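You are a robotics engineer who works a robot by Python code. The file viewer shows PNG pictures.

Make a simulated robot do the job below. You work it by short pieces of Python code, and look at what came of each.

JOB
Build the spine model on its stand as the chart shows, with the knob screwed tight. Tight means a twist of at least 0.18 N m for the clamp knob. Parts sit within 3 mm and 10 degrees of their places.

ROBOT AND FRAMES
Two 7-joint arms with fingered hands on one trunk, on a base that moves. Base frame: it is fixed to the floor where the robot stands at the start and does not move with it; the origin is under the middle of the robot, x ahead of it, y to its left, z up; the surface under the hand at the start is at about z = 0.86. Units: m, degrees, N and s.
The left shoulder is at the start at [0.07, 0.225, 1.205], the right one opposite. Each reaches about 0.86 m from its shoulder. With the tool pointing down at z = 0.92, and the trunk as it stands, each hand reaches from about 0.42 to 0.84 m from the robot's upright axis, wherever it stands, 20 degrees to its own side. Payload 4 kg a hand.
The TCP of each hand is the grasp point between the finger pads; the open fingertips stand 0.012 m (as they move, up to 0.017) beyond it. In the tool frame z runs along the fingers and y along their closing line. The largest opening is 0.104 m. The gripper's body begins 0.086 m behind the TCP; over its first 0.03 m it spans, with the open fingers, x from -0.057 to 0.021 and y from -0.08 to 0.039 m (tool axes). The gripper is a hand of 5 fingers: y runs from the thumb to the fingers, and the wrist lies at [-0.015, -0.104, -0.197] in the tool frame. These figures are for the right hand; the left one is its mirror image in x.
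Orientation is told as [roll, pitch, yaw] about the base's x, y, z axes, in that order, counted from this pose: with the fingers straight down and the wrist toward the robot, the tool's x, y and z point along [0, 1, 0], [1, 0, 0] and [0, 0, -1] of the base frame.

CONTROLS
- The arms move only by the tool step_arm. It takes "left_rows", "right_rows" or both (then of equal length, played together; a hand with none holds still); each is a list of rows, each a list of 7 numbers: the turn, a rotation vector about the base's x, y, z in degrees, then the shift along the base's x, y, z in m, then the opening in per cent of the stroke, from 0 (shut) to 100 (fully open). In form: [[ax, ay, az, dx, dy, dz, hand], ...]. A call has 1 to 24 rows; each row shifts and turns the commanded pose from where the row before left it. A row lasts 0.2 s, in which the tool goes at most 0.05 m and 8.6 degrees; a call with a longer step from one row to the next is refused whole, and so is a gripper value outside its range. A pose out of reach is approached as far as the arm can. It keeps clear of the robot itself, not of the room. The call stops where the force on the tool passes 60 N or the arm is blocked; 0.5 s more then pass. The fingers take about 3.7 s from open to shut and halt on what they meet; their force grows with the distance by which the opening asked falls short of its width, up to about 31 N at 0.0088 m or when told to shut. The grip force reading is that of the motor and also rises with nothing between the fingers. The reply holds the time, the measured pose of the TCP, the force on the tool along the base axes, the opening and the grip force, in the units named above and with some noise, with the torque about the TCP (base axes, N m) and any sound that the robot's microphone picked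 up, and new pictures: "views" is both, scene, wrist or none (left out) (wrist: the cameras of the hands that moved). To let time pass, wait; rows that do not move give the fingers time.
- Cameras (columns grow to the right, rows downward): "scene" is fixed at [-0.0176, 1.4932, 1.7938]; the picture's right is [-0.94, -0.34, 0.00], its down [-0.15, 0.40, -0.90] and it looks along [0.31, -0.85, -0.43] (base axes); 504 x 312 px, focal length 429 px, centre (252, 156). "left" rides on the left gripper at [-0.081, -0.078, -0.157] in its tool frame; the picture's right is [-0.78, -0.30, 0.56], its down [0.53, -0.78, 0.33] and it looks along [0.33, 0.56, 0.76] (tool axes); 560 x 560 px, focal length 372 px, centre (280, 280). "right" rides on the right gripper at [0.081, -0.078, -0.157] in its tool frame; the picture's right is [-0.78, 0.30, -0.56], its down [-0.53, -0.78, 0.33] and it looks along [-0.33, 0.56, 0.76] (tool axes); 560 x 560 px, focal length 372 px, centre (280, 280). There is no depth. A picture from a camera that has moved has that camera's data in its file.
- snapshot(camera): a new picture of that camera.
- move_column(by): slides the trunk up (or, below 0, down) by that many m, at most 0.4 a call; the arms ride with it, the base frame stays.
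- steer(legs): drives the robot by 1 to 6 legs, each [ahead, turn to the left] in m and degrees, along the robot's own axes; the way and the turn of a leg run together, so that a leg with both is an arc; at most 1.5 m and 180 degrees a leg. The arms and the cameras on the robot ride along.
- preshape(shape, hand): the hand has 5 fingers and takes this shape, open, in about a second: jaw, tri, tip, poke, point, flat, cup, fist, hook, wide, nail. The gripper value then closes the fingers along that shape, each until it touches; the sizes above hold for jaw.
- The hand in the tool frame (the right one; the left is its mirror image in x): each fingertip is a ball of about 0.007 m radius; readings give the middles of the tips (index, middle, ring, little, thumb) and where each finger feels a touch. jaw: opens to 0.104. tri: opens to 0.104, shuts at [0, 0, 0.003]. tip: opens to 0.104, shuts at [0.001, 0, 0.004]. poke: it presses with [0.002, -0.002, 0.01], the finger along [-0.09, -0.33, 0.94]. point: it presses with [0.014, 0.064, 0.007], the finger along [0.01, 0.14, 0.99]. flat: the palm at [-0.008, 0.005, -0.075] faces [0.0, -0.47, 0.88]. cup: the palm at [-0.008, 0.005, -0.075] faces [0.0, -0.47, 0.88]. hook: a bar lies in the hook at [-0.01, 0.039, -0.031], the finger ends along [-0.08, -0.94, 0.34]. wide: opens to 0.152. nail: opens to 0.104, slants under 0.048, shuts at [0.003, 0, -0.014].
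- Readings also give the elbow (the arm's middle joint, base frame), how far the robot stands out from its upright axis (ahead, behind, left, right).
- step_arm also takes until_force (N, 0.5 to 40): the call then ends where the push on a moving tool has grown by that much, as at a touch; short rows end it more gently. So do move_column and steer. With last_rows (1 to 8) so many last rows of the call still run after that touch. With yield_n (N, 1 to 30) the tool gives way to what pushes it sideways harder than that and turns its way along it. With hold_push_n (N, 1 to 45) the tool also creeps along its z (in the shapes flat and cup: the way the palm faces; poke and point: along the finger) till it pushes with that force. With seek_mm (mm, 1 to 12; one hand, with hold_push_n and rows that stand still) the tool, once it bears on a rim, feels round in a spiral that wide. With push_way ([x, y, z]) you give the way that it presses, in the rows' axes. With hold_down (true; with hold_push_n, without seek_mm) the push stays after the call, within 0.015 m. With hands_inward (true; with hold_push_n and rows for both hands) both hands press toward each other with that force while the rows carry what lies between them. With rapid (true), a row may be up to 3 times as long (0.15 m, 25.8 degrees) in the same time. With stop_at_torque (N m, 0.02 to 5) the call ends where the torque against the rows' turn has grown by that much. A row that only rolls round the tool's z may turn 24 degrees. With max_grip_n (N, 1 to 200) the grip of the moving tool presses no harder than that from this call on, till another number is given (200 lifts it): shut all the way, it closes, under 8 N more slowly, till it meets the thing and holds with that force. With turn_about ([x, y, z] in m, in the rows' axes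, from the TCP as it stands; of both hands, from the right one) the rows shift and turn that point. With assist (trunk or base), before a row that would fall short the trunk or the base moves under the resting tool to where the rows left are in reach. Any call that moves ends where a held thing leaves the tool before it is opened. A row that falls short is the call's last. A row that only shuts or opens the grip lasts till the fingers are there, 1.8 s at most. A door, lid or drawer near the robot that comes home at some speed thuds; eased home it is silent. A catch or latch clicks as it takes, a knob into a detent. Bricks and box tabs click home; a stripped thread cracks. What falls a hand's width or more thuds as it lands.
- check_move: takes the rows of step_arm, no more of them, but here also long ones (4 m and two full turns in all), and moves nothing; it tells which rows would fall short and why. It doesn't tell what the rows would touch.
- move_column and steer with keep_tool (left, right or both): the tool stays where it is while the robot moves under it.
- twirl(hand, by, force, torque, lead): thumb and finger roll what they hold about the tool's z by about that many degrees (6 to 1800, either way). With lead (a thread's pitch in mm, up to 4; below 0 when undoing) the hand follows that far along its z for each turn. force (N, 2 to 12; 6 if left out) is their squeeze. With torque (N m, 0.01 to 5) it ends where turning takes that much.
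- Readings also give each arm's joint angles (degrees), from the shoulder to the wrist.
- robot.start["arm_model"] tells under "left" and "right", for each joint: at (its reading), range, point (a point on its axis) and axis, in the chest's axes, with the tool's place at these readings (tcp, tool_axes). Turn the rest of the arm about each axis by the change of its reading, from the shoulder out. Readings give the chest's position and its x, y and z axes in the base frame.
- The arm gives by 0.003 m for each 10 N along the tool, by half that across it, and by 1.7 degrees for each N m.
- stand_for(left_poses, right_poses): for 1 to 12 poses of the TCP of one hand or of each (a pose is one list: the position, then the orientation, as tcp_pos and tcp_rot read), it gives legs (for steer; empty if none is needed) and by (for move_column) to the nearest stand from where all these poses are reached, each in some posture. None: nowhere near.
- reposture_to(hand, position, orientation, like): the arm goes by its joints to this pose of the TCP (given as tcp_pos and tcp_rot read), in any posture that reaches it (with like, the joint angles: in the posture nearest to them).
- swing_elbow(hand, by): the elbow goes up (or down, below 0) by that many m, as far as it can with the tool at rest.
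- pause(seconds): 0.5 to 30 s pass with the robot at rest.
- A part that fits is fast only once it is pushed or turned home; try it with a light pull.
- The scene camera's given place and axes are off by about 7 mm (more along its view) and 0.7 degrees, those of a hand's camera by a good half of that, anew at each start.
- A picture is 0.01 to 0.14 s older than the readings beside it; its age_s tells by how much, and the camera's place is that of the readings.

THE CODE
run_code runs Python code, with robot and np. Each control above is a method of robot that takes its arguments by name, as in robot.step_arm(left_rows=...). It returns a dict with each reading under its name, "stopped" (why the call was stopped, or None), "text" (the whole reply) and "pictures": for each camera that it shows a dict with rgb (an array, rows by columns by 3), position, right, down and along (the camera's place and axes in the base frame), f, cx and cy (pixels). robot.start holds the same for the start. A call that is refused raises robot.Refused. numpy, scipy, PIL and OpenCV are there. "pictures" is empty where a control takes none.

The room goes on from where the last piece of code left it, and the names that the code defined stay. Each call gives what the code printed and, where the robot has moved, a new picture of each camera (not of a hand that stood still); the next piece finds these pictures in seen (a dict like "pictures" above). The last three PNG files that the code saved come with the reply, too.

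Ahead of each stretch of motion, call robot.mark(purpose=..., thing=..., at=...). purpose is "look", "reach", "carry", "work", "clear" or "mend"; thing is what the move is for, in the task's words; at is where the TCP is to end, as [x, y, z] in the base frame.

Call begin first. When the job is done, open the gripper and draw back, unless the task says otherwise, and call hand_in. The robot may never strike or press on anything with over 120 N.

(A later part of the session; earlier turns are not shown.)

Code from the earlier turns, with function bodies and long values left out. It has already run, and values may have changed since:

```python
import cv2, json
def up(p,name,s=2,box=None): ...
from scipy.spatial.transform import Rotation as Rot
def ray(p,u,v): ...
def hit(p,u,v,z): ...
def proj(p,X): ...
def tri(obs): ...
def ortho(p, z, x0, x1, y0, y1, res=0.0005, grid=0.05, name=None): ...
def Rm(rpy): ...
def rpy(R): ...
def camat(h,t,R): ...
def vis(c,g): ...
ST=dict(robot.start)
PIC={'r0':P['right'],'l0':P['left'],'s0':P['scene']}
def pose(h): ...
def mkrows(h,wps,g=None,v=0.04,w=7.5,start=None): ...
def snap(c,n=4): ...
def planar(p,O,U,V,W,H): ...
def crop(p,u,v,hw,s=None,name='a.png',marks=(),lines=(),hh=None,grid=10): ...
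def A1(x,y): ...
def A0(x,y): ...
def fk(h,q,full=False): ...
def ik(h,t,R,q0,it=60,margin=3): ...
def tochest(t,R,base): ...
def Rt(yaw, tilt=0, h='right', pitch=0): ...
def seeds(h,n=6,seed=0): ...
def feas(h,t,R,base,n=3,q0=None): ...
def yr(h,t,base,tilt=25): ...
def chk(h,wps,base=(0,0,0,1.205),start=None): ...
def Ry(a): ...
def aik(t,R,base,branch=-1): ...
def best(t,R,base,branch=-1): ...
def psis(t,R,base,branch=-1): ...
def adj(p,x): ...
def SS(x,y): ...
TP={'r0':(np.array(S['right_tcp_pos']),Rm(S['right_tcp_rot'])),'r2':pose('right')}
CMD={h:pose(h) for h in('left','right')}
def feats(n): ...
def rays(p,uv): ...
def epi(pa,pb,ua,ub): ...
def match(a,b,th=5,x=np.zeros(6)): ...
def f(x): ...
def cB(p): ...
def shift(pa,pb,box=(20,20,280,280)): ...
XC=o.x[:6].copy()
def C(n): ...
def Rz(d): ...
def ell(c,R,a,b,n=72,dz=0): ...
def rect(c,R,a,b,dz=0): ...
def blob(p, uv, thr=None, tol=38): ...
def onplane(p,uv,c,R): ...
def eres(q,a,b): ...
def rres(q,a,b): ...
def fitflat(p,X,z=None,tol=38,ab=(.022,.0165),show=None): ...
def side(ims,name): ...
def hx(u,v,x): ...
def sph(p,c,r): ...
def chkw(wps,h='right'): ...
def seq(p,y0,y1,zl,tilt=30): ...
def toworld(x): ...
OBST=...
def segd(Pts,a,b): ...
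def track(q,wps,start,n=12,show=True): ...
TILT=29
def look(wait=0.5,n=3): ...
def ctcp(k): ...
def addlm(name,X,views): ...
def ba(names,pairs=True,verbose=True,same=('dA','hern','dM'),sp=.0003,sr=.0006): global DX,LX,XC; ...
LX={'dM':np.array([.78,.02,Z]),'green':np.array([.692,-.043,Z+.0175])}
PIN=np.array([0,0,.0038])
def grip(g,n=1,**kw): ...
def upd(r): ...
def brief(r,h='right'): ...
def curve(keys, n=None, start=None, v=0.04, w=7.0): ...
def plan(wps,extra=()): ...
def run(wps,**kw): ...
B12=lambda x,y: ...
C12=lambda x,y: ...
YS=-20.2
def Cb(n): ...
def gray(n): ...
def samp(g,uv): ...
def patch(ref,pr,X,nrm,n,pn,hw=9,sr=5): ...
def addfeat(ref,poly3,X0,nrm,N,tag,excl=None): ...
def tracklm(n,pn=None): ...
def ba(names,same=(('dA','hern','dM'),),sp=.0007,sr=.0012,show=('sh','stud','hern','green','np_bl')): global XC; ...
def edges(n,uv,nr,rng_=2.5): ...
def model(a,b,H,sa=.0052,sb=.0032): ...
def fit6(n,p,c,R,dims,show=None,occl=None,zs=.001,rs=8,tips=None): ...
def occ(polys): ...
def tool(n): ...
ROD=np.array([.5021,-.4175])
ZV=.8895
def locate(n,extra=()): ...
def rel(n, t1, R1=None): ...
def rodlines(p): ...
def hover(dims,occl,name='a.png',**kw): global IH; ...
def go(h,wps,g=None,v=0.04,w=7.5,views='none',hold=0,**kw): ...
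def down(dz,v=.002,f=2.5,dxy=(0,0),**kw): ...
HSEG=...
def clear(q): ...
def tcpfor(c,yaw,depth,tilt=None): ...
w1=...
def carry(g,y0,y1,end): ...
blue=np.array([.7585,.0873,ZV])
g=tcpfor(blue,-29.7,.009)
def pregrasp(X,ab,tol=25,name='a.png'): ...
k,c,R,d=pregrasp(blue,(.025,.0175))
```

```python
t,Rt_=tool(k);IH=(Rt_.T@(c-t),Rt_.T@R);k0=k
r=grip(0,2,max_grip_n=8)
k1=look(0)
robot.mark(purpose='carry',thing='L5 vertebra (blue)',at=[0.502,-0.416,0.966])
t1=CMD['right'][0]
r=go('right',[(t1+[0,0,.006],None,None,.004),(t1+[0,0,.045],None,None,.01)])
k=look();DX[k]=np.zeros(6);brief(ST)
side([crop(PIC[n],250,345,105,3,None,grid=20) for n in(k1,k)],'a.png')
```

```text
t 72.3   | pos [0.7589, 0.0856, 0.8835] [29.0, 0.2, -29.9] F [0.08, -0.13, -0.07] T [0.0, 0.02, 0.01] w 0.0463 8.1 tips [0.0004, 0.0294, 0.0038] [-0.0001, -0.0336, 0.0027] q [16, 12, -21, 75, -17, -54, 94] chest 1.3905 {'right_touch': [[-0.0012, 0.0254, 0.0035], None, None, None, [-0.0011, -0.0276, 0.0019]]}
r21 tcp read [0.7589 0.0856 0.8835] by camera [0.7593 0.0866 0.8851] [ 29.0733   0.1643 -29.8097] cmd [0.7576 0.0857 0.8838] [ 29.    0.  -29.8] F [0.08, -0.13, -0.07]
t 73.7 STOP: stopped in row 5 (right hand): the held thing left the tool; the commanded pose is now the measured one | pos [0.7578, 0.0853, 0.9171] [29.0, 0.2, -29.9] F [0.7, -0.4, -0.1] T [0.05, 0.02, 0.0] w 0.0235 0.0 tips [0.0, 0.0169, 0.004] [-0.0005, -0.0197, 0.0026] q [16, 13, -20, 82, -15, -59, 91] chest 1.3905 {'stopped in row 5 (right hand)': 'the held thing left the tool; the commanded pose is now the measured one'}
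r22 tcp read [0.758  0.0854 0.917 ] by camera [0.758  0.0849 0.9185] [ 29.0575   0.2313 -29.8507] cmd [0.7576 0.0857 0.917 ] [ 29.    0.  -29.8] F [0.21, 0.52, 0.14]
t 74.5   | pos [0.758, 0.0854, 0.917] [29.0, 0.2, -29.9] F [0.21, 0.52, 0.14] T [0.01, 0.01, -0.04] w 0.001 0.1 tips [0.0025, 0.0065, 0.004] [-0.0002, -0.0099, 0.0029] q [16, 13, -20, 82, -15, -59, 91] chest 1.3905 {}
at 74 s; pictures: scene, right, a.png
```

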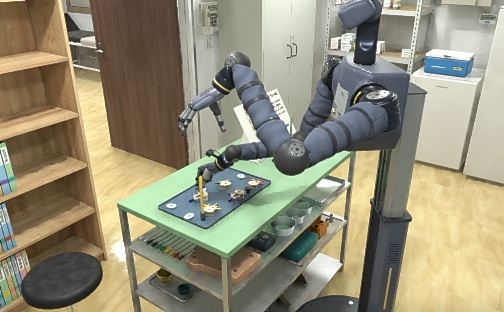

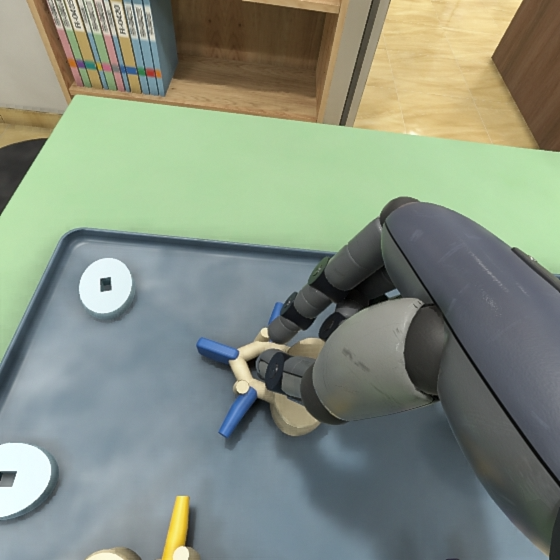

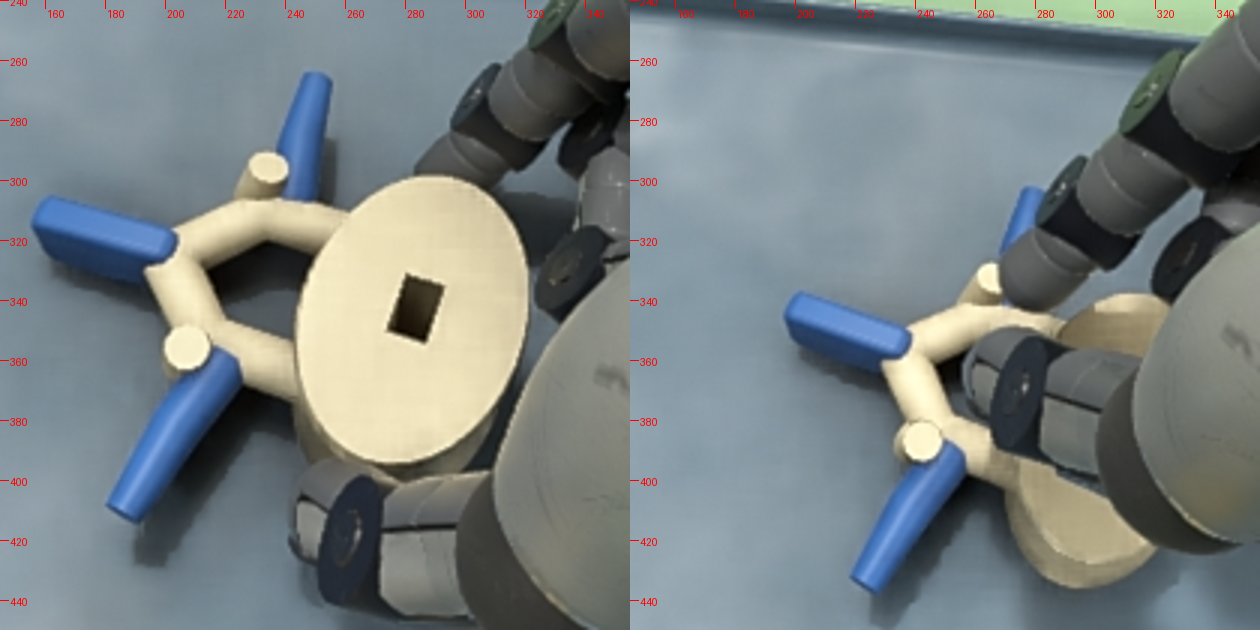

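```python
for n in('r19','r20','r21'):DX[n]=np.zeros(6)
green=np.array([.6912,-.0438,ZV])
def gcrop(n,c,hw=None):
    p=Cb(n);uv=proj(p,c);d=(c-p['position'])@p['along'];hw=int(.055*372/d*1.1);return crop(PIC[n],*uv,hw,max(1,int(330/hw)),None)
gc=green+Rz(-51)@[.022,0,-.01]
side([gcrop('r18',gc),gcrop('r5',gc)],'a.png')
ortho(Cb('r20'),ZV-.008,.71,.84,.05,.18,.00012,grid=.01,name='b.png')
rc=LX['red']+Rz(-105)@[.022,0,-.01]
side([gcrop('r17',rc),gcrop('r6',gc)],'c.png')
```

```text
at 74 s; pictures: a.png, b.png, c.png
```

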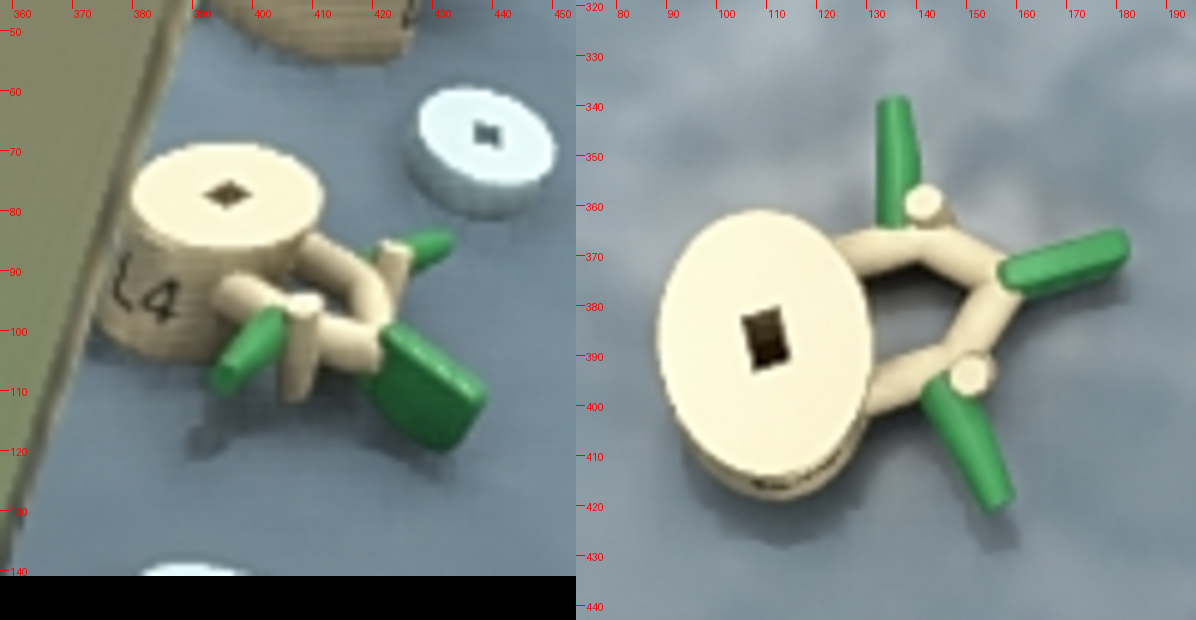

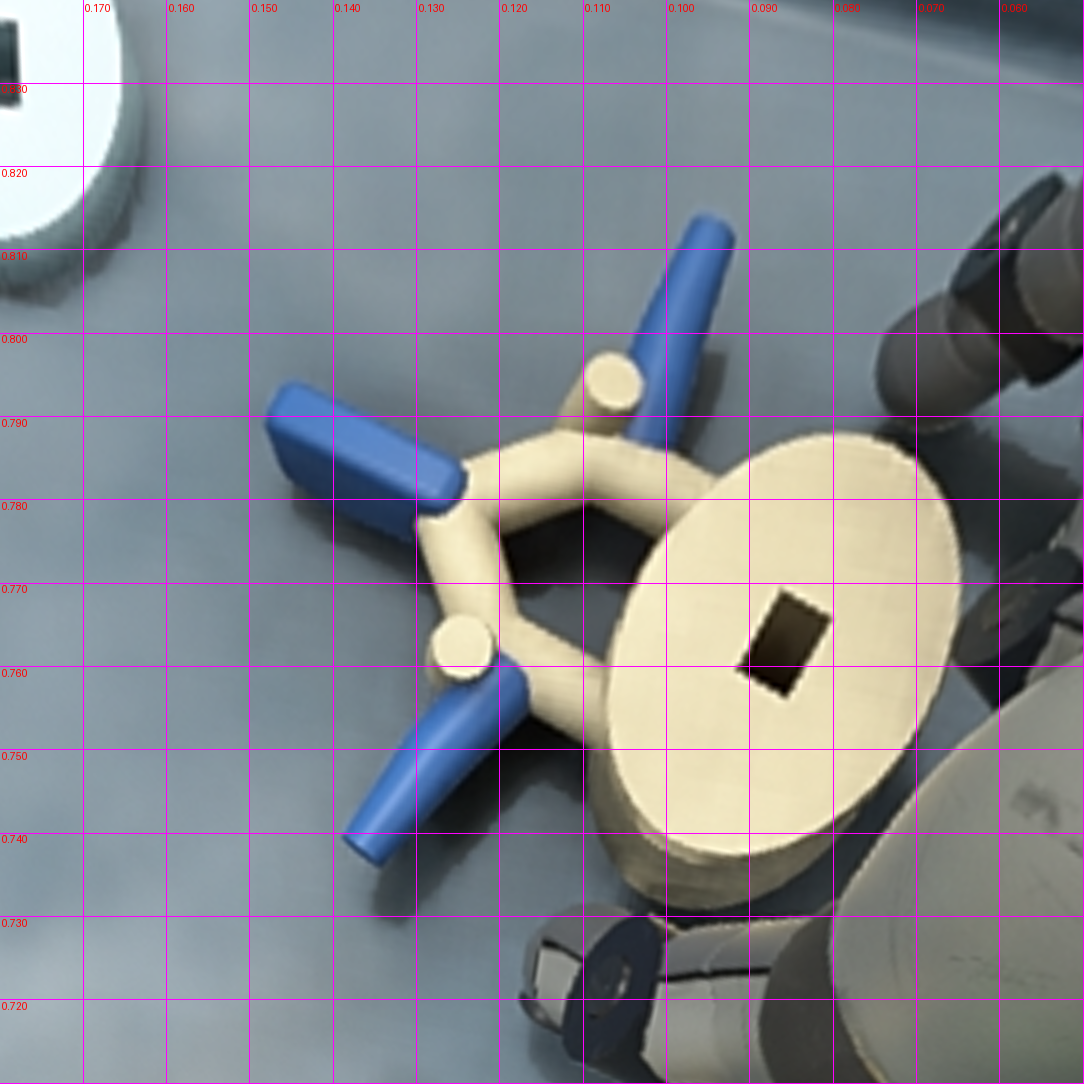

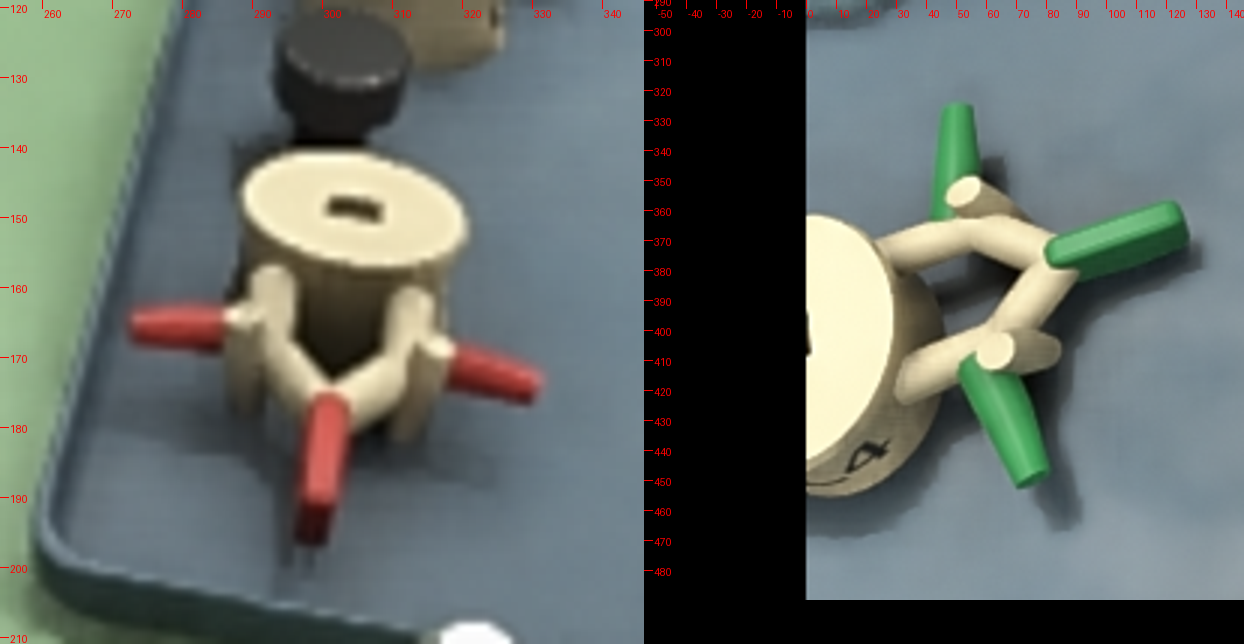

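```python
BASE=(0.0945,0.0215,25.9,1.391)
def yrange(t,tilt,base=None):
    return ' '.join('%3d'%max(-9,best(t,Rt(y,tilt),base or BASE)[0]) for y in range(-180,180,15))
print(' '*30,' '.join('%3d'%abs(y) for y in range(-180,180,15)))
for nm,t in[('blue',[.757,.088,.882]),('.72,.07',[.72,.07,.882]),('.68,.07',[.68,.07,.882]),('purple',[.615,.027,.882]),('front',[.5,-.02,.878]),('gap',[.54,-.26,.878]),('dFar',[.835,.183,.877]),('dL',[.731,.226,.877])]:
    for tl in(0,17):print('%-25s'%nm,'%4d'%tl,yrange(t,tl))
print('low trunk')
for nm,t in[('blue',[.757,.088,.882]),('dFar',[.835,.183,.877])]:
    for tl in(-15,0,17,29):print('%-25s'%nm,'%4d'%tl,yrange(t,tl,(*BASE[:3],1.2)))
# L5's new place from its tips
pa,pb=Cb('r21'),Cb('r22')
A=np.array([hit(pa,145+x/3,240+y/3,z) for x,y,z in[(50,207,ZV-.004),(124,510,ZV-.008),(186,347,ZV),(317,76,ZV-.008)]])
B=np.array([hit(pb,145+(x-630)/3,240+y/3,z) for x,y,z in[(800,303,ZV-.004),(865,582,ZV-.008),(921,440,ZV),(1034,190,ZV-.008)]])
print(B-A)
```

```text
180 165 150 135 120 105  90  75  60  45  30  15   0  15  30  45  60  75  90 105 120 135 150 165
blue                         0  -9  -9  -9  -9  -9  -9  -9  -9  30  37  43  49  53  57  59  60  58  49  36  -9  -9  -9  -9  -9
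blue                        17  -9  -9  -9  -9  -9  -9  16  26  31  39  49  57  61  62  61  52  37  -9  -9  -9  -9  -9  -9  -9
.72,.07                      0  -9  -9  -9  -9  -9  -9  19  28  32  36  40  45  53  62  64  66  65  63  54  43  27  -9  -9  -9
.72,.07                     17  -9  -9  -9  -9  -9  16  18  22  28  35  44  56  61  64  67  65  54  41  17  -9  -9  -9  -9  -9
.68,.07                      0  -9  -9  -9  -9  -9  13  16  20  26  31  36  42  49  55  56  58  62  67  64  58  48  37  21  -9
.68,.07                     17  -9  -9  -9  -9   9  11  15  19  26  33  41  51  54  56  60  67  66  57  44  27  -9  -9  -9  -9
purple                       0  35  26  18   9   3   5   7  12  17  23  30  35  42  41  41  43  47  52  57  63  59  52  46  41
purple                      17  27  26  26  24  20  16  12  18  25  32  40  40  40  42  46  51  58  65  60  52  45  39  34  30
front                        0  45  39  36  30  23  17  12  10  15  22  28  28  26  25  25  27  29  32  36  40  45  49  52  49
front                       17  37  33  30  27  25  23  20  18  26  30  27  26  26  27  29  33  38  43  48  53  56  52  46  40
gap                          0  24  17  11  10  12  15  19  25  31  29  28  29  30  33  37  37  40  38  38  42  50  46  38  31
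gap                         17  36  35  33  29  24  21  29  29  28  28  28  30  32  34  39  40  39  42  49  45  42  42  42  37
dFar                         0  -9  -9  -9  -9  -9  -9  -9  -9  -9  -9  -9  -9  -9  -9  -9  -9  -9  -9  -9  -9  -9  -9  -9  -9
dFar                        17  -9  -9  -9  -9  -9  -9  -9  -9  -9  -9  -9  19  22  -9  -9  -9  -9  -9  -9  -9  -9  -9  -9  -9
dL                           0  -9  -9  -9  -9  -9  -9  -9  -9  -9  -9  -9  22  29  34  38  39  39  32  -9  -9  -9  -9  -9  -9
dL                          17  -9  -9  -9  -9  -9  -9  -9  -9  -9  20  28  35  39  42  43  39  17  -9  -9  -9  -9  -9  -9  -9
low trunk
blue                       -15  -9  -9  -9  -9  -9  -9  -9  14  19  23  27  30  34  41  48  49  50  54  59  62  52  42  33  22
blue                         0  -9  -9  -9  -9  -9  13  17  21  24  27  32  38  43  50  51  54  59  66  59  49  39  30  -9  -9
blue                        17  -9  -9  -9  -9   3   3   6  12  20  28  37  46  46  49  54  62  63  53  42  24  -9  -9  -9  -9
blue                        29  -9  -9  -9  -9   3   5   9  13  19  26  38  42  45  50  59  66  54  42  -9  -9  -9  -9  -9  -9
dFar                       -15  -9  -9  -9  -9  -9  -9  -9  -9  -9  -9  -9  -9  30  38  43  48  50  51  45  30  -9  -9  -9  -9
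dFar                         0  -9  -9  -9  -9  -9  -9  -9  -9  -9  -9  29  36  42  46  49  50  45  32  -9  -9  -9  -9  -9  -9
dFar                        17  -9  -9  -9  -9  -9  -9  -9  -9  27  36  43  48  52  54  53  41  12  -9  -9  -9  -9  -9  -9  -9
dFar                        29  -9  -9  -9  -9  -9  -9  -9  23  28  36  48  54  57  57  48  26  -9  -9  -9  -9  -9  -9  -9  -9
[[-0.0071 -0.0188  0.    ]
 [-0.0082 -0.0166  0.    ]
 [-0.0087 -0.0176  0.    ]
 [-0.0107 -0.0204  0.    ]]
at 74 s; pictures: none, as the robot has not moved
```

```python
blue=np.array([.7503,.0693,ZV]);tipdir=59
def waist(c,tipdir,u):return np.array(c)+Rz(tipdir)@[u,0,0]
g=tcpfor(waist(blue,tipdir,.0205),tipdir-90,.011,8)
robot.mark(purpose='mend',thing='L5 vertebra (blue)',at=g.round(3).tolist())
r=go('right',[(g+[0,0,.03],Rt(tipdir-90,8))],g=52,w=3)
k,c,R,d=pregrasp(blue,(.025,.0175))
```

```text
t 76.5   | pos [0.7615, 0.0864, 0.9121] [8.0, 0.3, -31.0] F [-0.5, 0.2, 0.7] T [0.01, 0.01, 0.03] w 0.0531 0.1 tips [-0.0001, 0.0341, 0.0035] [-0.0007, -0.0351, 0.0034] q [29, 11, -28, 69, -13, -78, 84] chest 1.3913 {}
r23 tcp read [0.7614 0.0861 0.9121] by camera [0.7623 0.0874 0.9127] [  8.0299   0.3493 -30.902 ] cmd [0.7606 0.0864 0.9123] [  8.   0. -31.] F [-0.08, 0.02, -0.18]
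a.png origin 181 265 scale 5
[  0.7592   0.0813 166.4938   0.0222   0.0307] [  0.7482   0.0711 146.9198   0.0052   0.0031]
offset mm along/across pinch [ -3.3 -21.7   0. ] yaw diff -2.2 depth -19.5
at 77 s; pictures: scene, right, a.png
```

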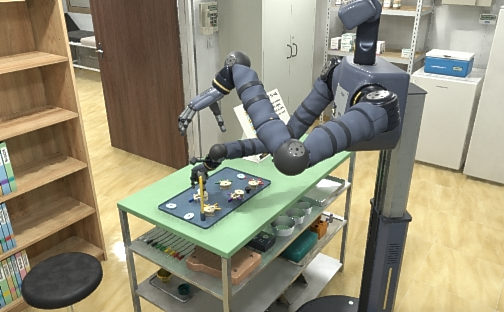

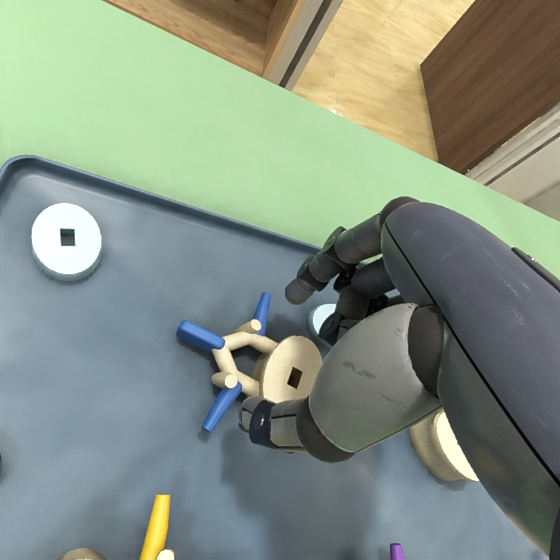

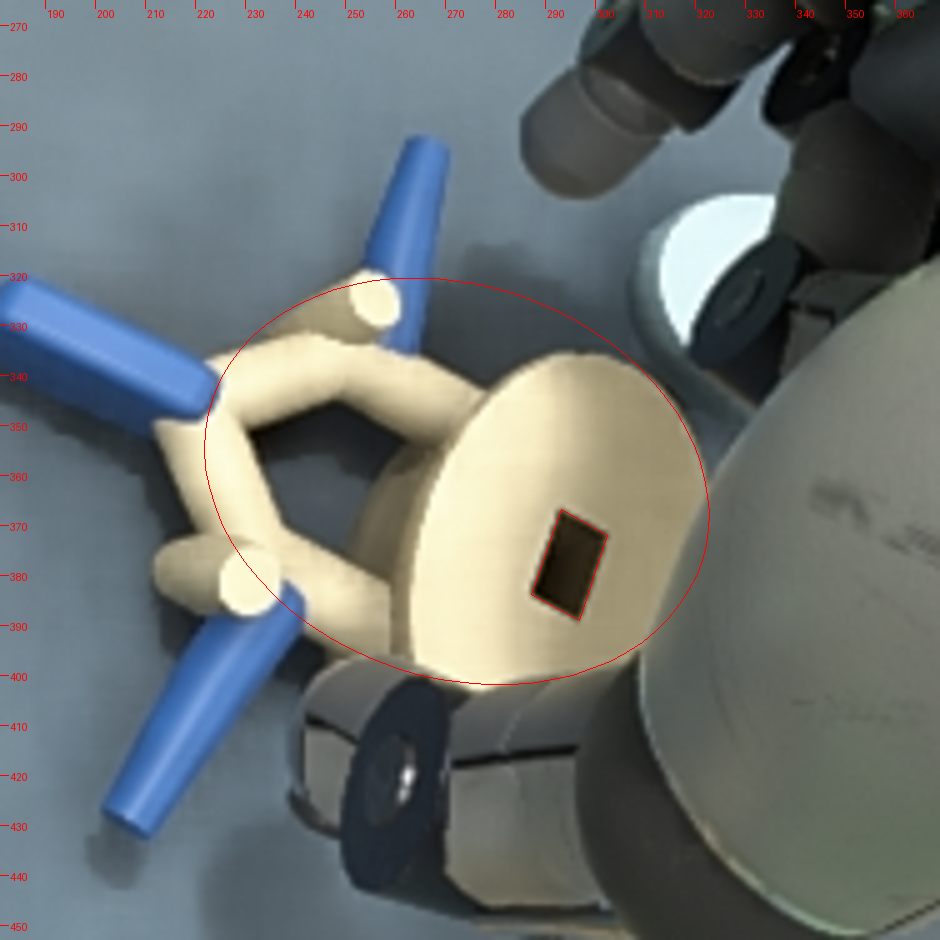

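```python
def occt(n):
    ct=adj(camat('right',np.zeros(3),np.eye(3)),XC);th=proj(ct,PIC[n]['tips'][4]);ix=proj(ct,PIC[n]['tips'][0])
    m=occ([[(th[0]+5,th[1]-18),(307,th[1]-16),(312,362),(335,330),(420,290),(420,470),(th[0],470)],[(316,335),(322,315),(345,305),(345,352)]])
    cv2.circle(m,(int(th[0]),int(th[1])),21,1,-1);cv2.circle(m,(int(ix[0]),int(ix[1])),14,1,-1);return m
VD={'blue':(.0256,.018,.024),'green':(.0247,.0175,.024),'yellow':(.0235,.017,.024),'purple':(.0225,.0165,.024),'red':(.0215,.016,.024)}
def pregrasp(X,yaw,dims,name='a.png',k=None,auto=True):
    k=k or look();DX[k]=np.zeros(6);t,R=tool(k);zc=(TP[k][0][2]+t[2]+2*CMD['right'][0][2])/4
    z=X[2]+t[2]-zc;c=np.r_[X[:2],z]
    if auto:
        # dark slot nearest to the expected place
        I=np.array(ortho(Cb(k),z,c[0]-.012,c[0]+.012,c[1]-.012,c[1]+.012,.0002,grid=0))[...,1].astype('f')
        T=np.ones((71,71),'f');q=(rect([0,0,0],Rz(yaw),.0052,.0032)[:4,:2]/-.0002+35)[:,::-1];cv2.fillPoly(T,[q.round().astype(np.int32)],0)
        _,mx,_,loc=cv2.minMaxLoc(cv2.matchTemplate(I,T,cv2.TM_CCOEFF_NORMED));c=c+[.012-(loc[1]+35)*.0002,.012-(loc[0]+35)*.0002,0]
    c,Ro=fit6(k,Cb(k),c,Rz(yaw),dims,occl=occt(k),show=name,zs=.0002,rs=np.array([.3,.3,10]))
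    yo=Rot.from_matrix(Ro).as_euler('xyz',degrees=True)[2]
    pp=t+R@np.array([0,-.0004,.0034]);y=rpy(R)[2];d=np.r_[c[:2]-pp[:2],0]
    print('offset mm along/across pinch',(Rz(y).T@d*1000).round(1),'yaw diff',round((yo-y+45)%90-45,1),'depth',round((z-pp[2])*1000,1))
    return k,c,Ro,d,yo
k,c,R,d,yo=pregrasp(np.r_[.748,.071,ZV],147,VD['blue'],'b.png',k=k)
tipdir=yo-90;blue=np.r_[c[:2]-(tool(k)[0]-TP[k][0])[:2]/2,ZV]
g=tcpfor(waist(blue,tipdir,.0203),tipdir-90,.011,8);print(g)
r=go('right',[(g+[0,0,.022],Rt(tipdir-90,8),None,.01),(g,None,None,.006)],until_force=3)
k,c,R,d,yo=pregrasp(blue,yo,VD['blue'])
```

```text
fit r23 c [0.7482 0.0712 0.8899] rpy [ -0.1   0.  147.5] normal [-0.001 -0.001  1.   ] n 88 mad 0.13
b.png origin 219 302 scale 7
offset mm along/across pinch [ -3.3 -21.6   0. ] yaw diff -1.6 depth -19.5
[0.7584 0.0872 0.8823]
t 78.7   | pos [0.7593, 0.087, 0.8822] [8.1, 0.2, -32.8] F [-0.2, 0.8, -0.7] T [0.0, -0.02, 0.02] w 0.0531 0.0 tips [-0.0001, 0.0341, 0.0035] [-0.0007, -0.0351, 0.0034] q [29, 9, -28, 63, -15, -74, 88] chest 1.3913 {}
r24 tcp read [0.7593 0.0872 0.8825] by camera [0.7585 0.0879 0.8823] [  8.1598   0.2696 -32.7509] cmd [0.7584 0.0872 0.8823] [  8.       0.     -32.5375] F [-0.1, -0.37, -0.03]
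fit r24 c [0.7472 0.0733 0.8895] rpy [ -0.2   0.  147. ] normal [-0.002 -0.004  1.   ] n 65 mad 0.24
a.png origin 245 285 scale 7
offset mm along/across pinch [ -1.1 -18.9   0. ] yaw diff -0.3 depth 10.5
at 79 s; pictures: scene, right, b.png, a.png
```

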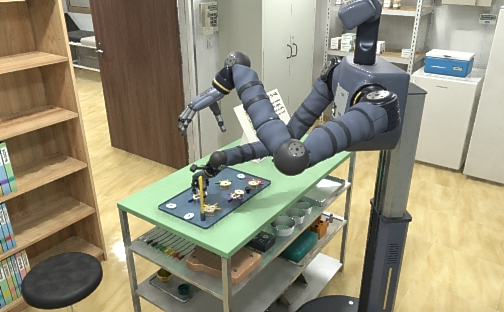

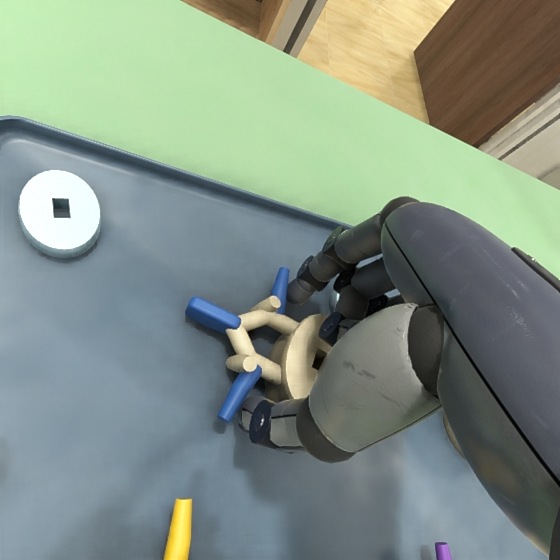

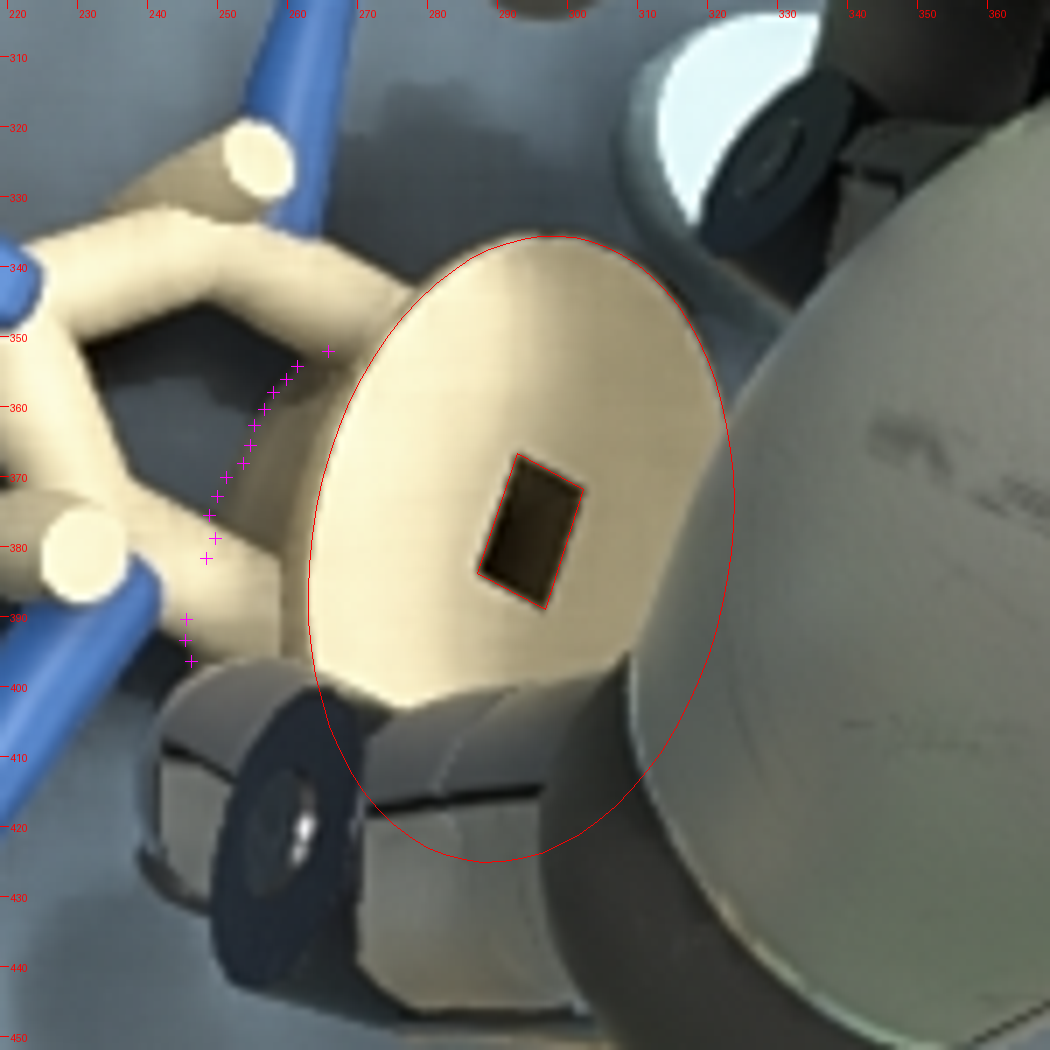

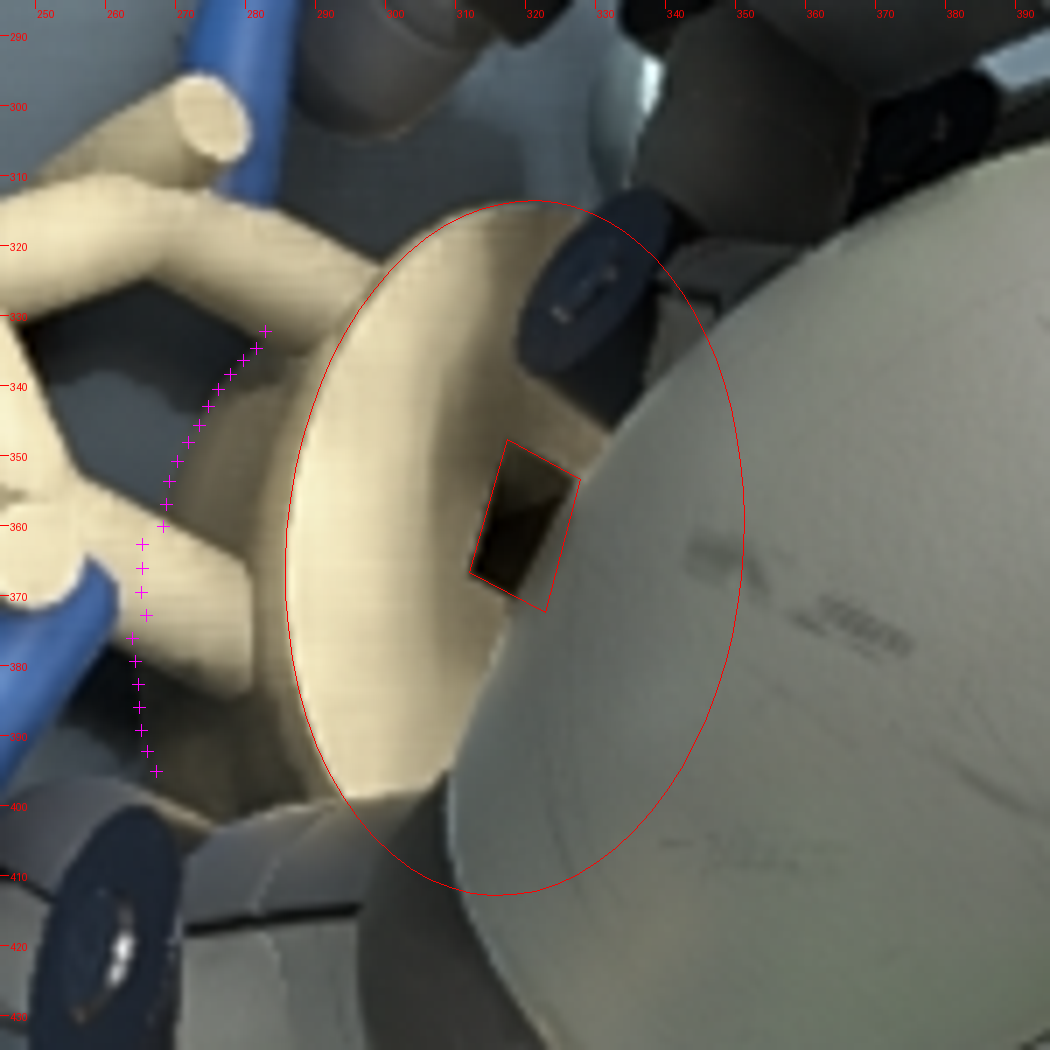

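```python
k0=k;r=grip(0,2,max_grip_n=5)
k1=look(0)
robot.mark(purpose='carry',thing='L5 vertebra (blue), turned round for its grip',at=[0.48,-0.08,0.878])
t1=CMD['right'][0]
r=go('right',[(t1+[0,0,.008],None,None,.003)])
k=look(1.0);DX[k]=np.zeros(6);brief(ST)
side([crop(PIC[n],265,350,90,3,None,grid=20) for n in(k0,k1,k)],'a.png')
```

```text
t 81.1   | pos [0.7594, 0.0872, 0.8823] [8.1, 0.2, -32.8] F [-0.12, -0.21, 0.11] T [-0.01, -0.02, -0.01] w 0.0299 4.5 tips [0.0, 0.0203, 0.0045] [0.0003, -0.0246, 0.0028] q [29, 9, -28, 63, -15, -74, 88] chest 1.3913 {'right_touch': [[0.0004, 0.0159, 0.0038], None, None, None, [-0.0015, -0.0205, 0.0033]]}
r25 tcp read [0.7594 0.0872 0.8823] by camera [0.7586 0.0879 0.8821] [  8.1534   0.275  -32.7498] cmd [0.7584 0.0872 0.8823] [  8.       0.     -32.5375] F [-0.12, -0.21, 0.11]
t 82.2   | pos [0.7598, 0.088, 0.889] [8.1, 0.2, -32.8] F [0.1, -1.0, -0.9] T [0.02, -0.03, 0.03] w 0.0299 5.3 tips [0.0, 0.0203, 0.0045] [0.0003, -0.0246, 0.0028] q [29, 9, -28, 64, -15, -75, 87] chest 1.3913 {'right_touch': [[-0.0002, 0.0162, 0.0047], None, None, None, [-0.0009, -0.0203, 0.0034]]}
r26 tcp read [0.7603 0.0875 0.8905] by camera [0.7597 0.088  0.8913] [  8.0289   0.2908 -32.7024] cmd [0.7584 0.0872 0.8903] [  8.       0.     -32.5375] F [-0.05, 0.02, -0.53]
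t 83.2   | pos [0.7603, 0.0875, 0.8905] [8.1, 0.2, -32.8] F [-0.05, 0.02, -0.53] T [0.0, 0.02, 0.01] w 0.0299 5.2 tips [0.0, 0.0203, 0.0045] [0.0003, -0.0246, 0.0028] q [29, 9, -28, 65, -15, -76, 87] chest 1.3913 {'right_touch': [[0.0001, 0.0167, 0.0046], None, None, None, [-0.001, -0.0196, 0.0029]]}
at 83 s; pictures: scene, right, a.png
```

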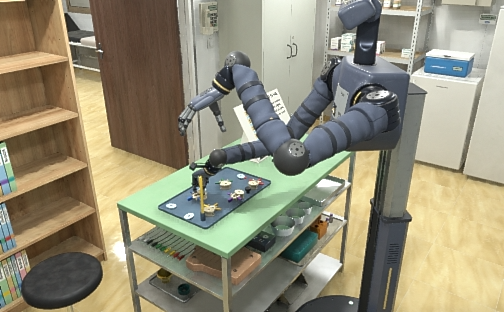

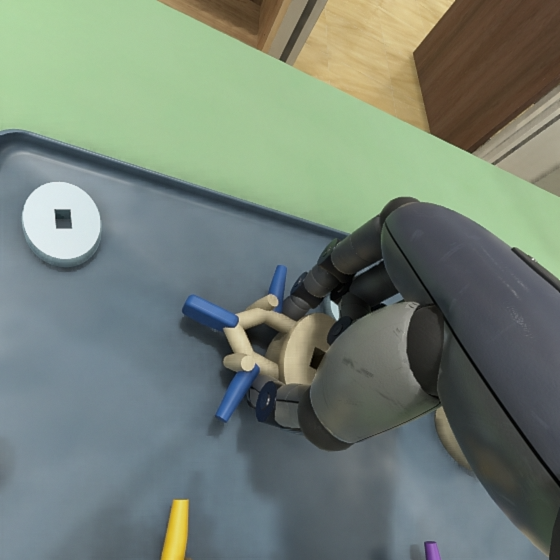

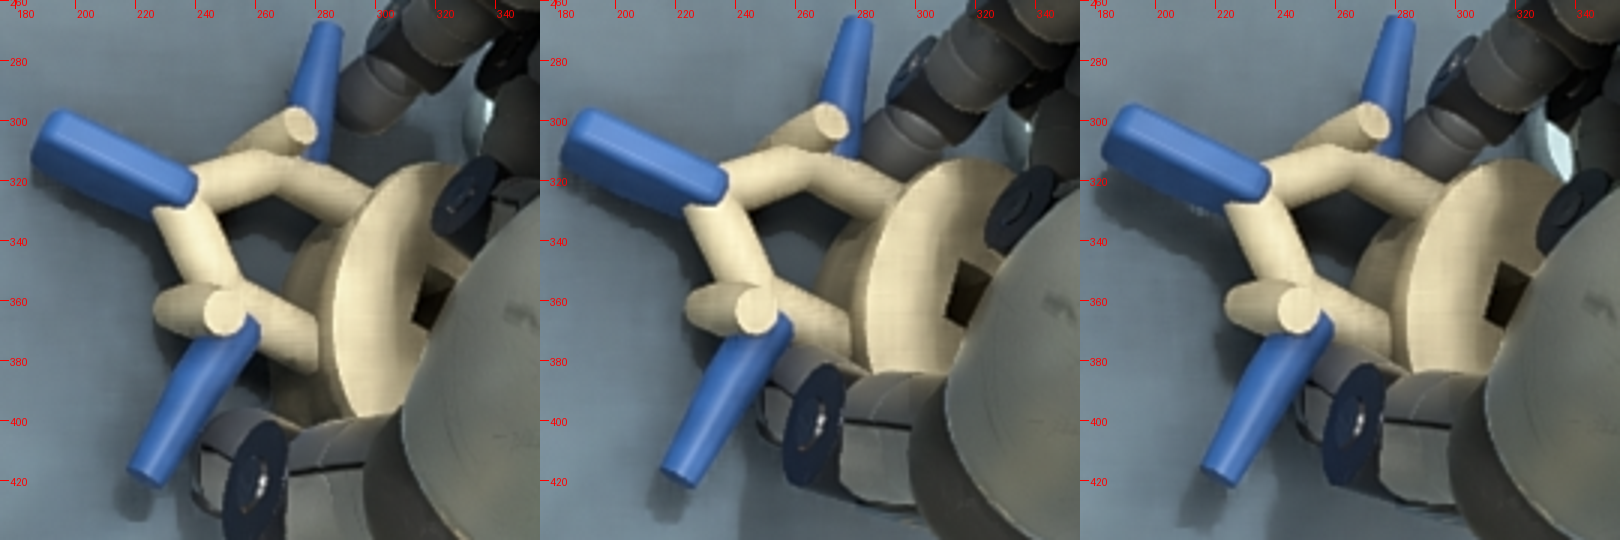

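```python
SP=np.array([.485,-.085]);TV=17
wp=curve([([.75,.082,.93],-28,8),([.62,0,.94],45,8),([*(SP+[.004,.003]),.92],116,8),([*SP,.888],120,8)],w=6.5)
ex=[(np.r_[SP,.879],Rt(120,8)),(np.r_[SP,.925],Rt(120,8)),(np.r_[SP,.93],Rt(60,11)),(np.r_[SP,.93],Rt(0,14)),(np.r_[SP,.925],Rt(-60,TV)),(np.r_[SP,.879],Rt(-60,TV)),(np.r_[SP,.95],Rt(-60,TV)),(np.array([.52,-.25,1.12]),Rt(-35,TV))]
pl=ROD+(Rz(YS-90)@[.02,0,0])[:2]
ex+=[(np.r_[pl,z],Rt(YS,TV)) for z in(1.16,1.05,.964)]
plan(wp,ex)
for z in(1.16,1.1,.964):print(psis(np.r_[pl,z],Rt(YS,TV),BASE),best(np.r_[pl,z],Rt(YS,TV),BASE))
```

```text
rows 28 ok False end [-52.  16.  58. 106.  67. -48.  -1.] margin [ 1. 14. 63.  1. 67. 27. 71.] {'rod': 0.061, 'chart': 0.219, 'nerve': 0.084, 'cam': 0.047, 'h_rod': 0.025, 'h_chart': 0.12, 'h_nerve': 0.103}
right hand would fall short: row 18, 19, 20 (row 18: joint 4 at its end (1 is at the shoulder); short by 0.153 m and 16.0 degrees; another posture of the arm reaches the last pose; with assist the robot looks for a place from which the rows are in reach)
...................++#########++.....................+++++++++++++########## (21, 40, array([-39.,  22.,  89., 123.,  69., -91.,   9.]))
................+++############+++............++++++######################## (24, 32, array([-29.,  15.,  86., 120.,  60., -91.,  -1.]))
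++++++++##########################+++.....++++++++...++++###############++++ (31, 44, array([-34.,   8.,  70., 106.,  59., -66., -12.]))
at 83 s; pictures: scene
```

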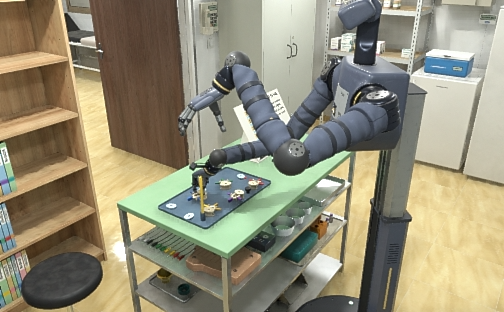

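```python
ex2=ex[:7]+[(np.array([.60,-.2,1.03]),Rt(-25,TV)),(np.array([.60,-.34,1.15]),Rt(-12,TV))]+[(np.r_[pl,z],Rt(YS,TV)) for z in(1.15,1.05,.964)]
plan(wp,ex2)
r=run(wp)
if not r['stopped']:r=down(.014,v=.002,f=2.5)
k=look();brief(ST);side([crop(PIC[n],265,350,90,4,None,grid=20) for n in(k1,k)],'a.png')
```

```text
rows 28 ok True end [-43.  11.  64. 106.  64. -57.  -6.] margin [12. 14. 62.  7. 67. 33. 71.] {'rod': 0.061, 'chart': 0.219, 'nerve': 0.084, 'cam': 0.047, 'h_rod': 0.019, 'h_chart': 0.12, 'h_nerve': 0.103}
every row is in reach
t 89.6   | pos [0.4851, -0.086, 0.8875] [8.0, 0.2, 119.6] F [0.2, 0.2, -0.8] T [0.02, 0.04, 0.05] w 0.0299 5.4 tips [0.0, 0.0203, 0.0045] [0.0003, -0.0246, 0.0028] q [12, 62, -50, 99, 96, -58, -79] chest 1.3906 {'right_touch': [[0.0, 0.0158, 0.004], None, None, None, [-0.0013, -0.0205, 0.0033]]}
t 91.6 STOP: stopped in row 7 (right hand): the force on the tool changed by as much as was asked; the commanded pose now l | pos [0.4855, -0.0855, 0.8773] [7.9, 0.3, 119.6] F [-0.3, -0.6, 0.8] T [-0.03, 0.0, -0.01] w 0.0298 5.1 tips [0.0, 0.0203, 0.0045] [0.0003, -0.0246, 0.0028] q [12, 61, -50, 98, 95, -57, -80] chest 1.3906 {'right_touch': [[0.0006, 0.0157, 0.0026], None, None, None, [0.0003, -0.0197, 0.0033]], 'stopped in row 7 (right hand)': "the force on the tool changed by as much as was asked; the commanded pose now lies on the row's line, as far along as the tool got"}
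r27 tcp read [ 0.4855 -0.0855  0.8773] by camera [ 0.4858 -0.0864  0.8787] [  7.9708   0.1031 119.4768] cmd [ 0.485  -0.085   0.8773] [  8.   0. 120.] F [-0.45, 0.13, 1.36]
t 92.1   | pos [0.4855, -0.0855, 0.8773] [7.9, 0.3, 119.6] F [-0.45, 0.13, 1.36] T [-0.04, -0.01, 0.0] w 0.0298 4.8 tips [0.0, 0.0203, 0.0045] [0.0003, -0.0246, 0.0028] q [12, 61, -50, 98, 95, -57, -80] chest 1.3906 {'right_touch': [[-0.0001, 0.0159, 0.0029], None, None, None, [0.0, -0.0206, 0.0027]]}
at 92 s; pictures: scene, right, a.png
```

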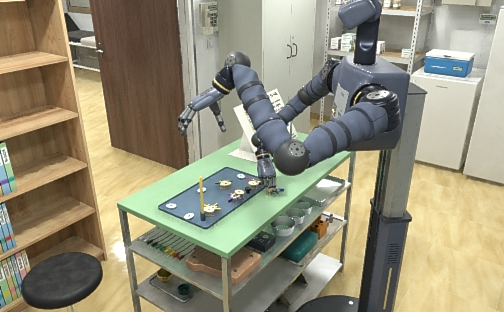

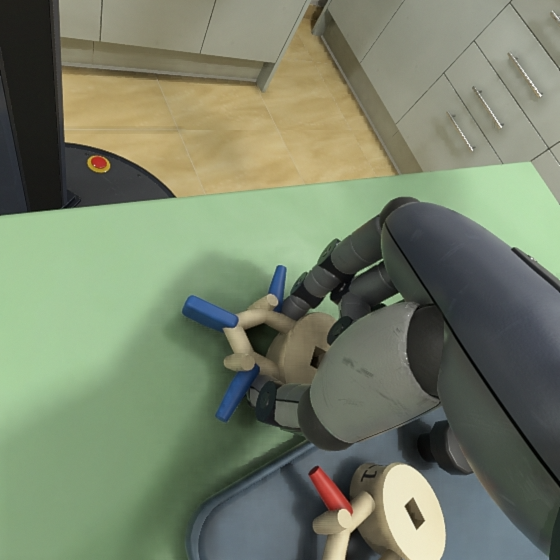

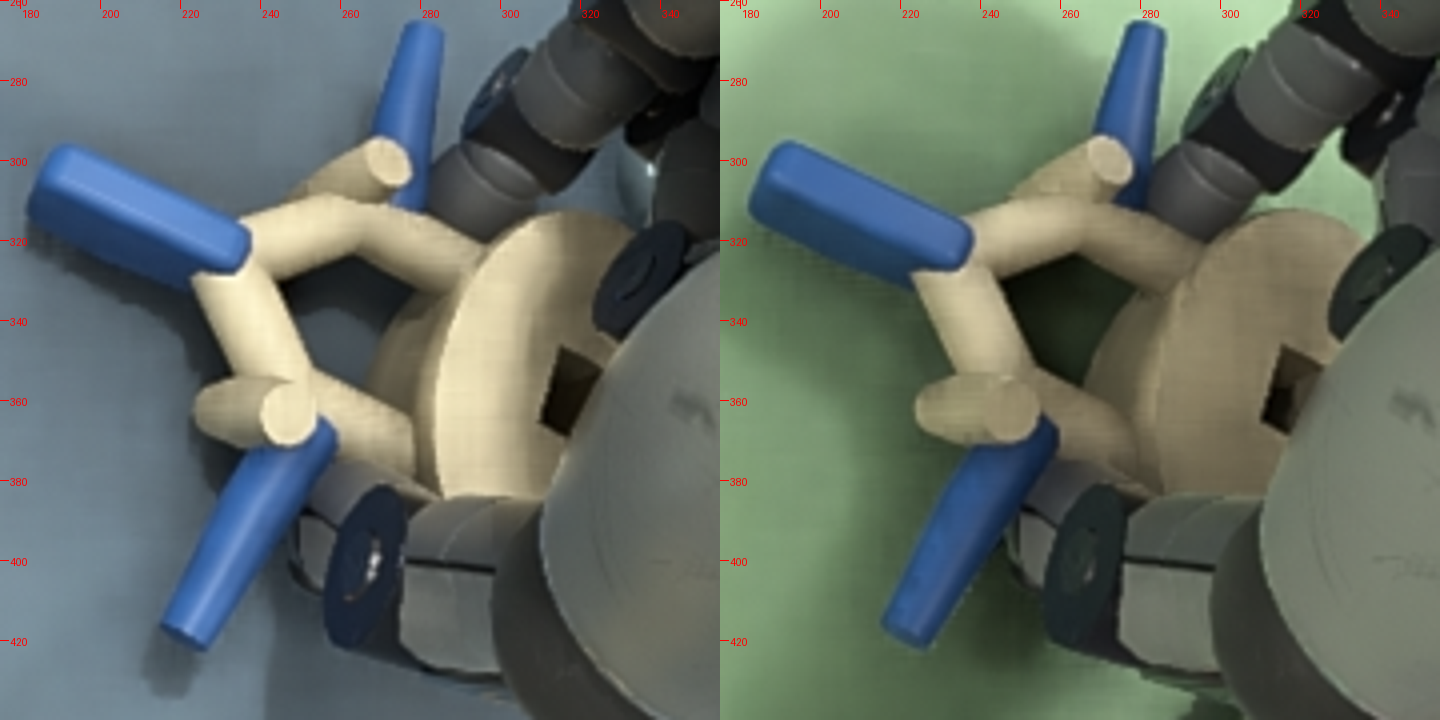

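```python
r=grip(50)
tipdir=209.5;blue=np.r_[SP+[.0005,-.0005],ZV-.004]-Rz(tipdir)@[.0185,0,0]
g=tcpfor(waist(blue,tipdir,.018),tipdir+90-360,.0105,TV)
robot.mark(purpose='reach',thing='L5 vertebra (blue)',at=g.round(3).tolist())
wp=[(np.r_[SP,.888],Rt(120,8)),(np.r_[SP,.905],Rt(120,8))]
wp+=curve([([*SP,.92],100,9),([*SP,.922],0,14),(g+[0,0,.032],tipdir-270,TV)],start=wp[-1],w=8)
r=run(wp)
k,c,R,d,yo=pregrasp(blue,tipdir+90,VD['blue'])
```

```text
t 93.6   | pos [0.4856, -0.0855, 0.8769] [7.9, 0.3, 119.6] F [0.11, 0.08, 0.33] T [0.01, 0.03, 0.0] w 0.0516 0.1 tips [-0.0001, 0.0327, 0.0042] [0.0003, -0.0338, 0.0028] q [12, 61, -50, 98, 95, -57, -80] chest 1.3906 {}
t 100.3   | pos [0.4843, -0.085, 0.9115] [17.0, 0.0, -60.8] F [-0.3, -0.9, 0.7] T [-0.01, -0.02, 0.01] w 0.0516 0.1 tips [-0.0001, 0.0327, 0.0042] [0.0003, -0.0338, 0.0028] q [-29, 6, -16, 123, -42, -88, 108] chest 1.3918 {}
r28 tcp read [ 0.4853 -0.0869  0.9106] by camera [ 0.4861 -0.0855  0.9112] [ 17.0339   0.1698 -60.6363] cmd [ 0.485  -0.0858  0.9106] [ 17.    0.  -60.5] F [0.27, 0.11, 0.14]
fit r28 c [ 0.5017 -0.0789  0.8859] rpy [ -0.3   0.2 -60.6] normal [ 0.006 -0.     1.   ] n 146 mad 0.16
a.png origin 167 269 scale 7
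offset mm along/across pinch [ 2.3 15.8  0. ] yaw diff -0.0 depth -22.0
at 101 s; pictures: scene, right, a.png
```

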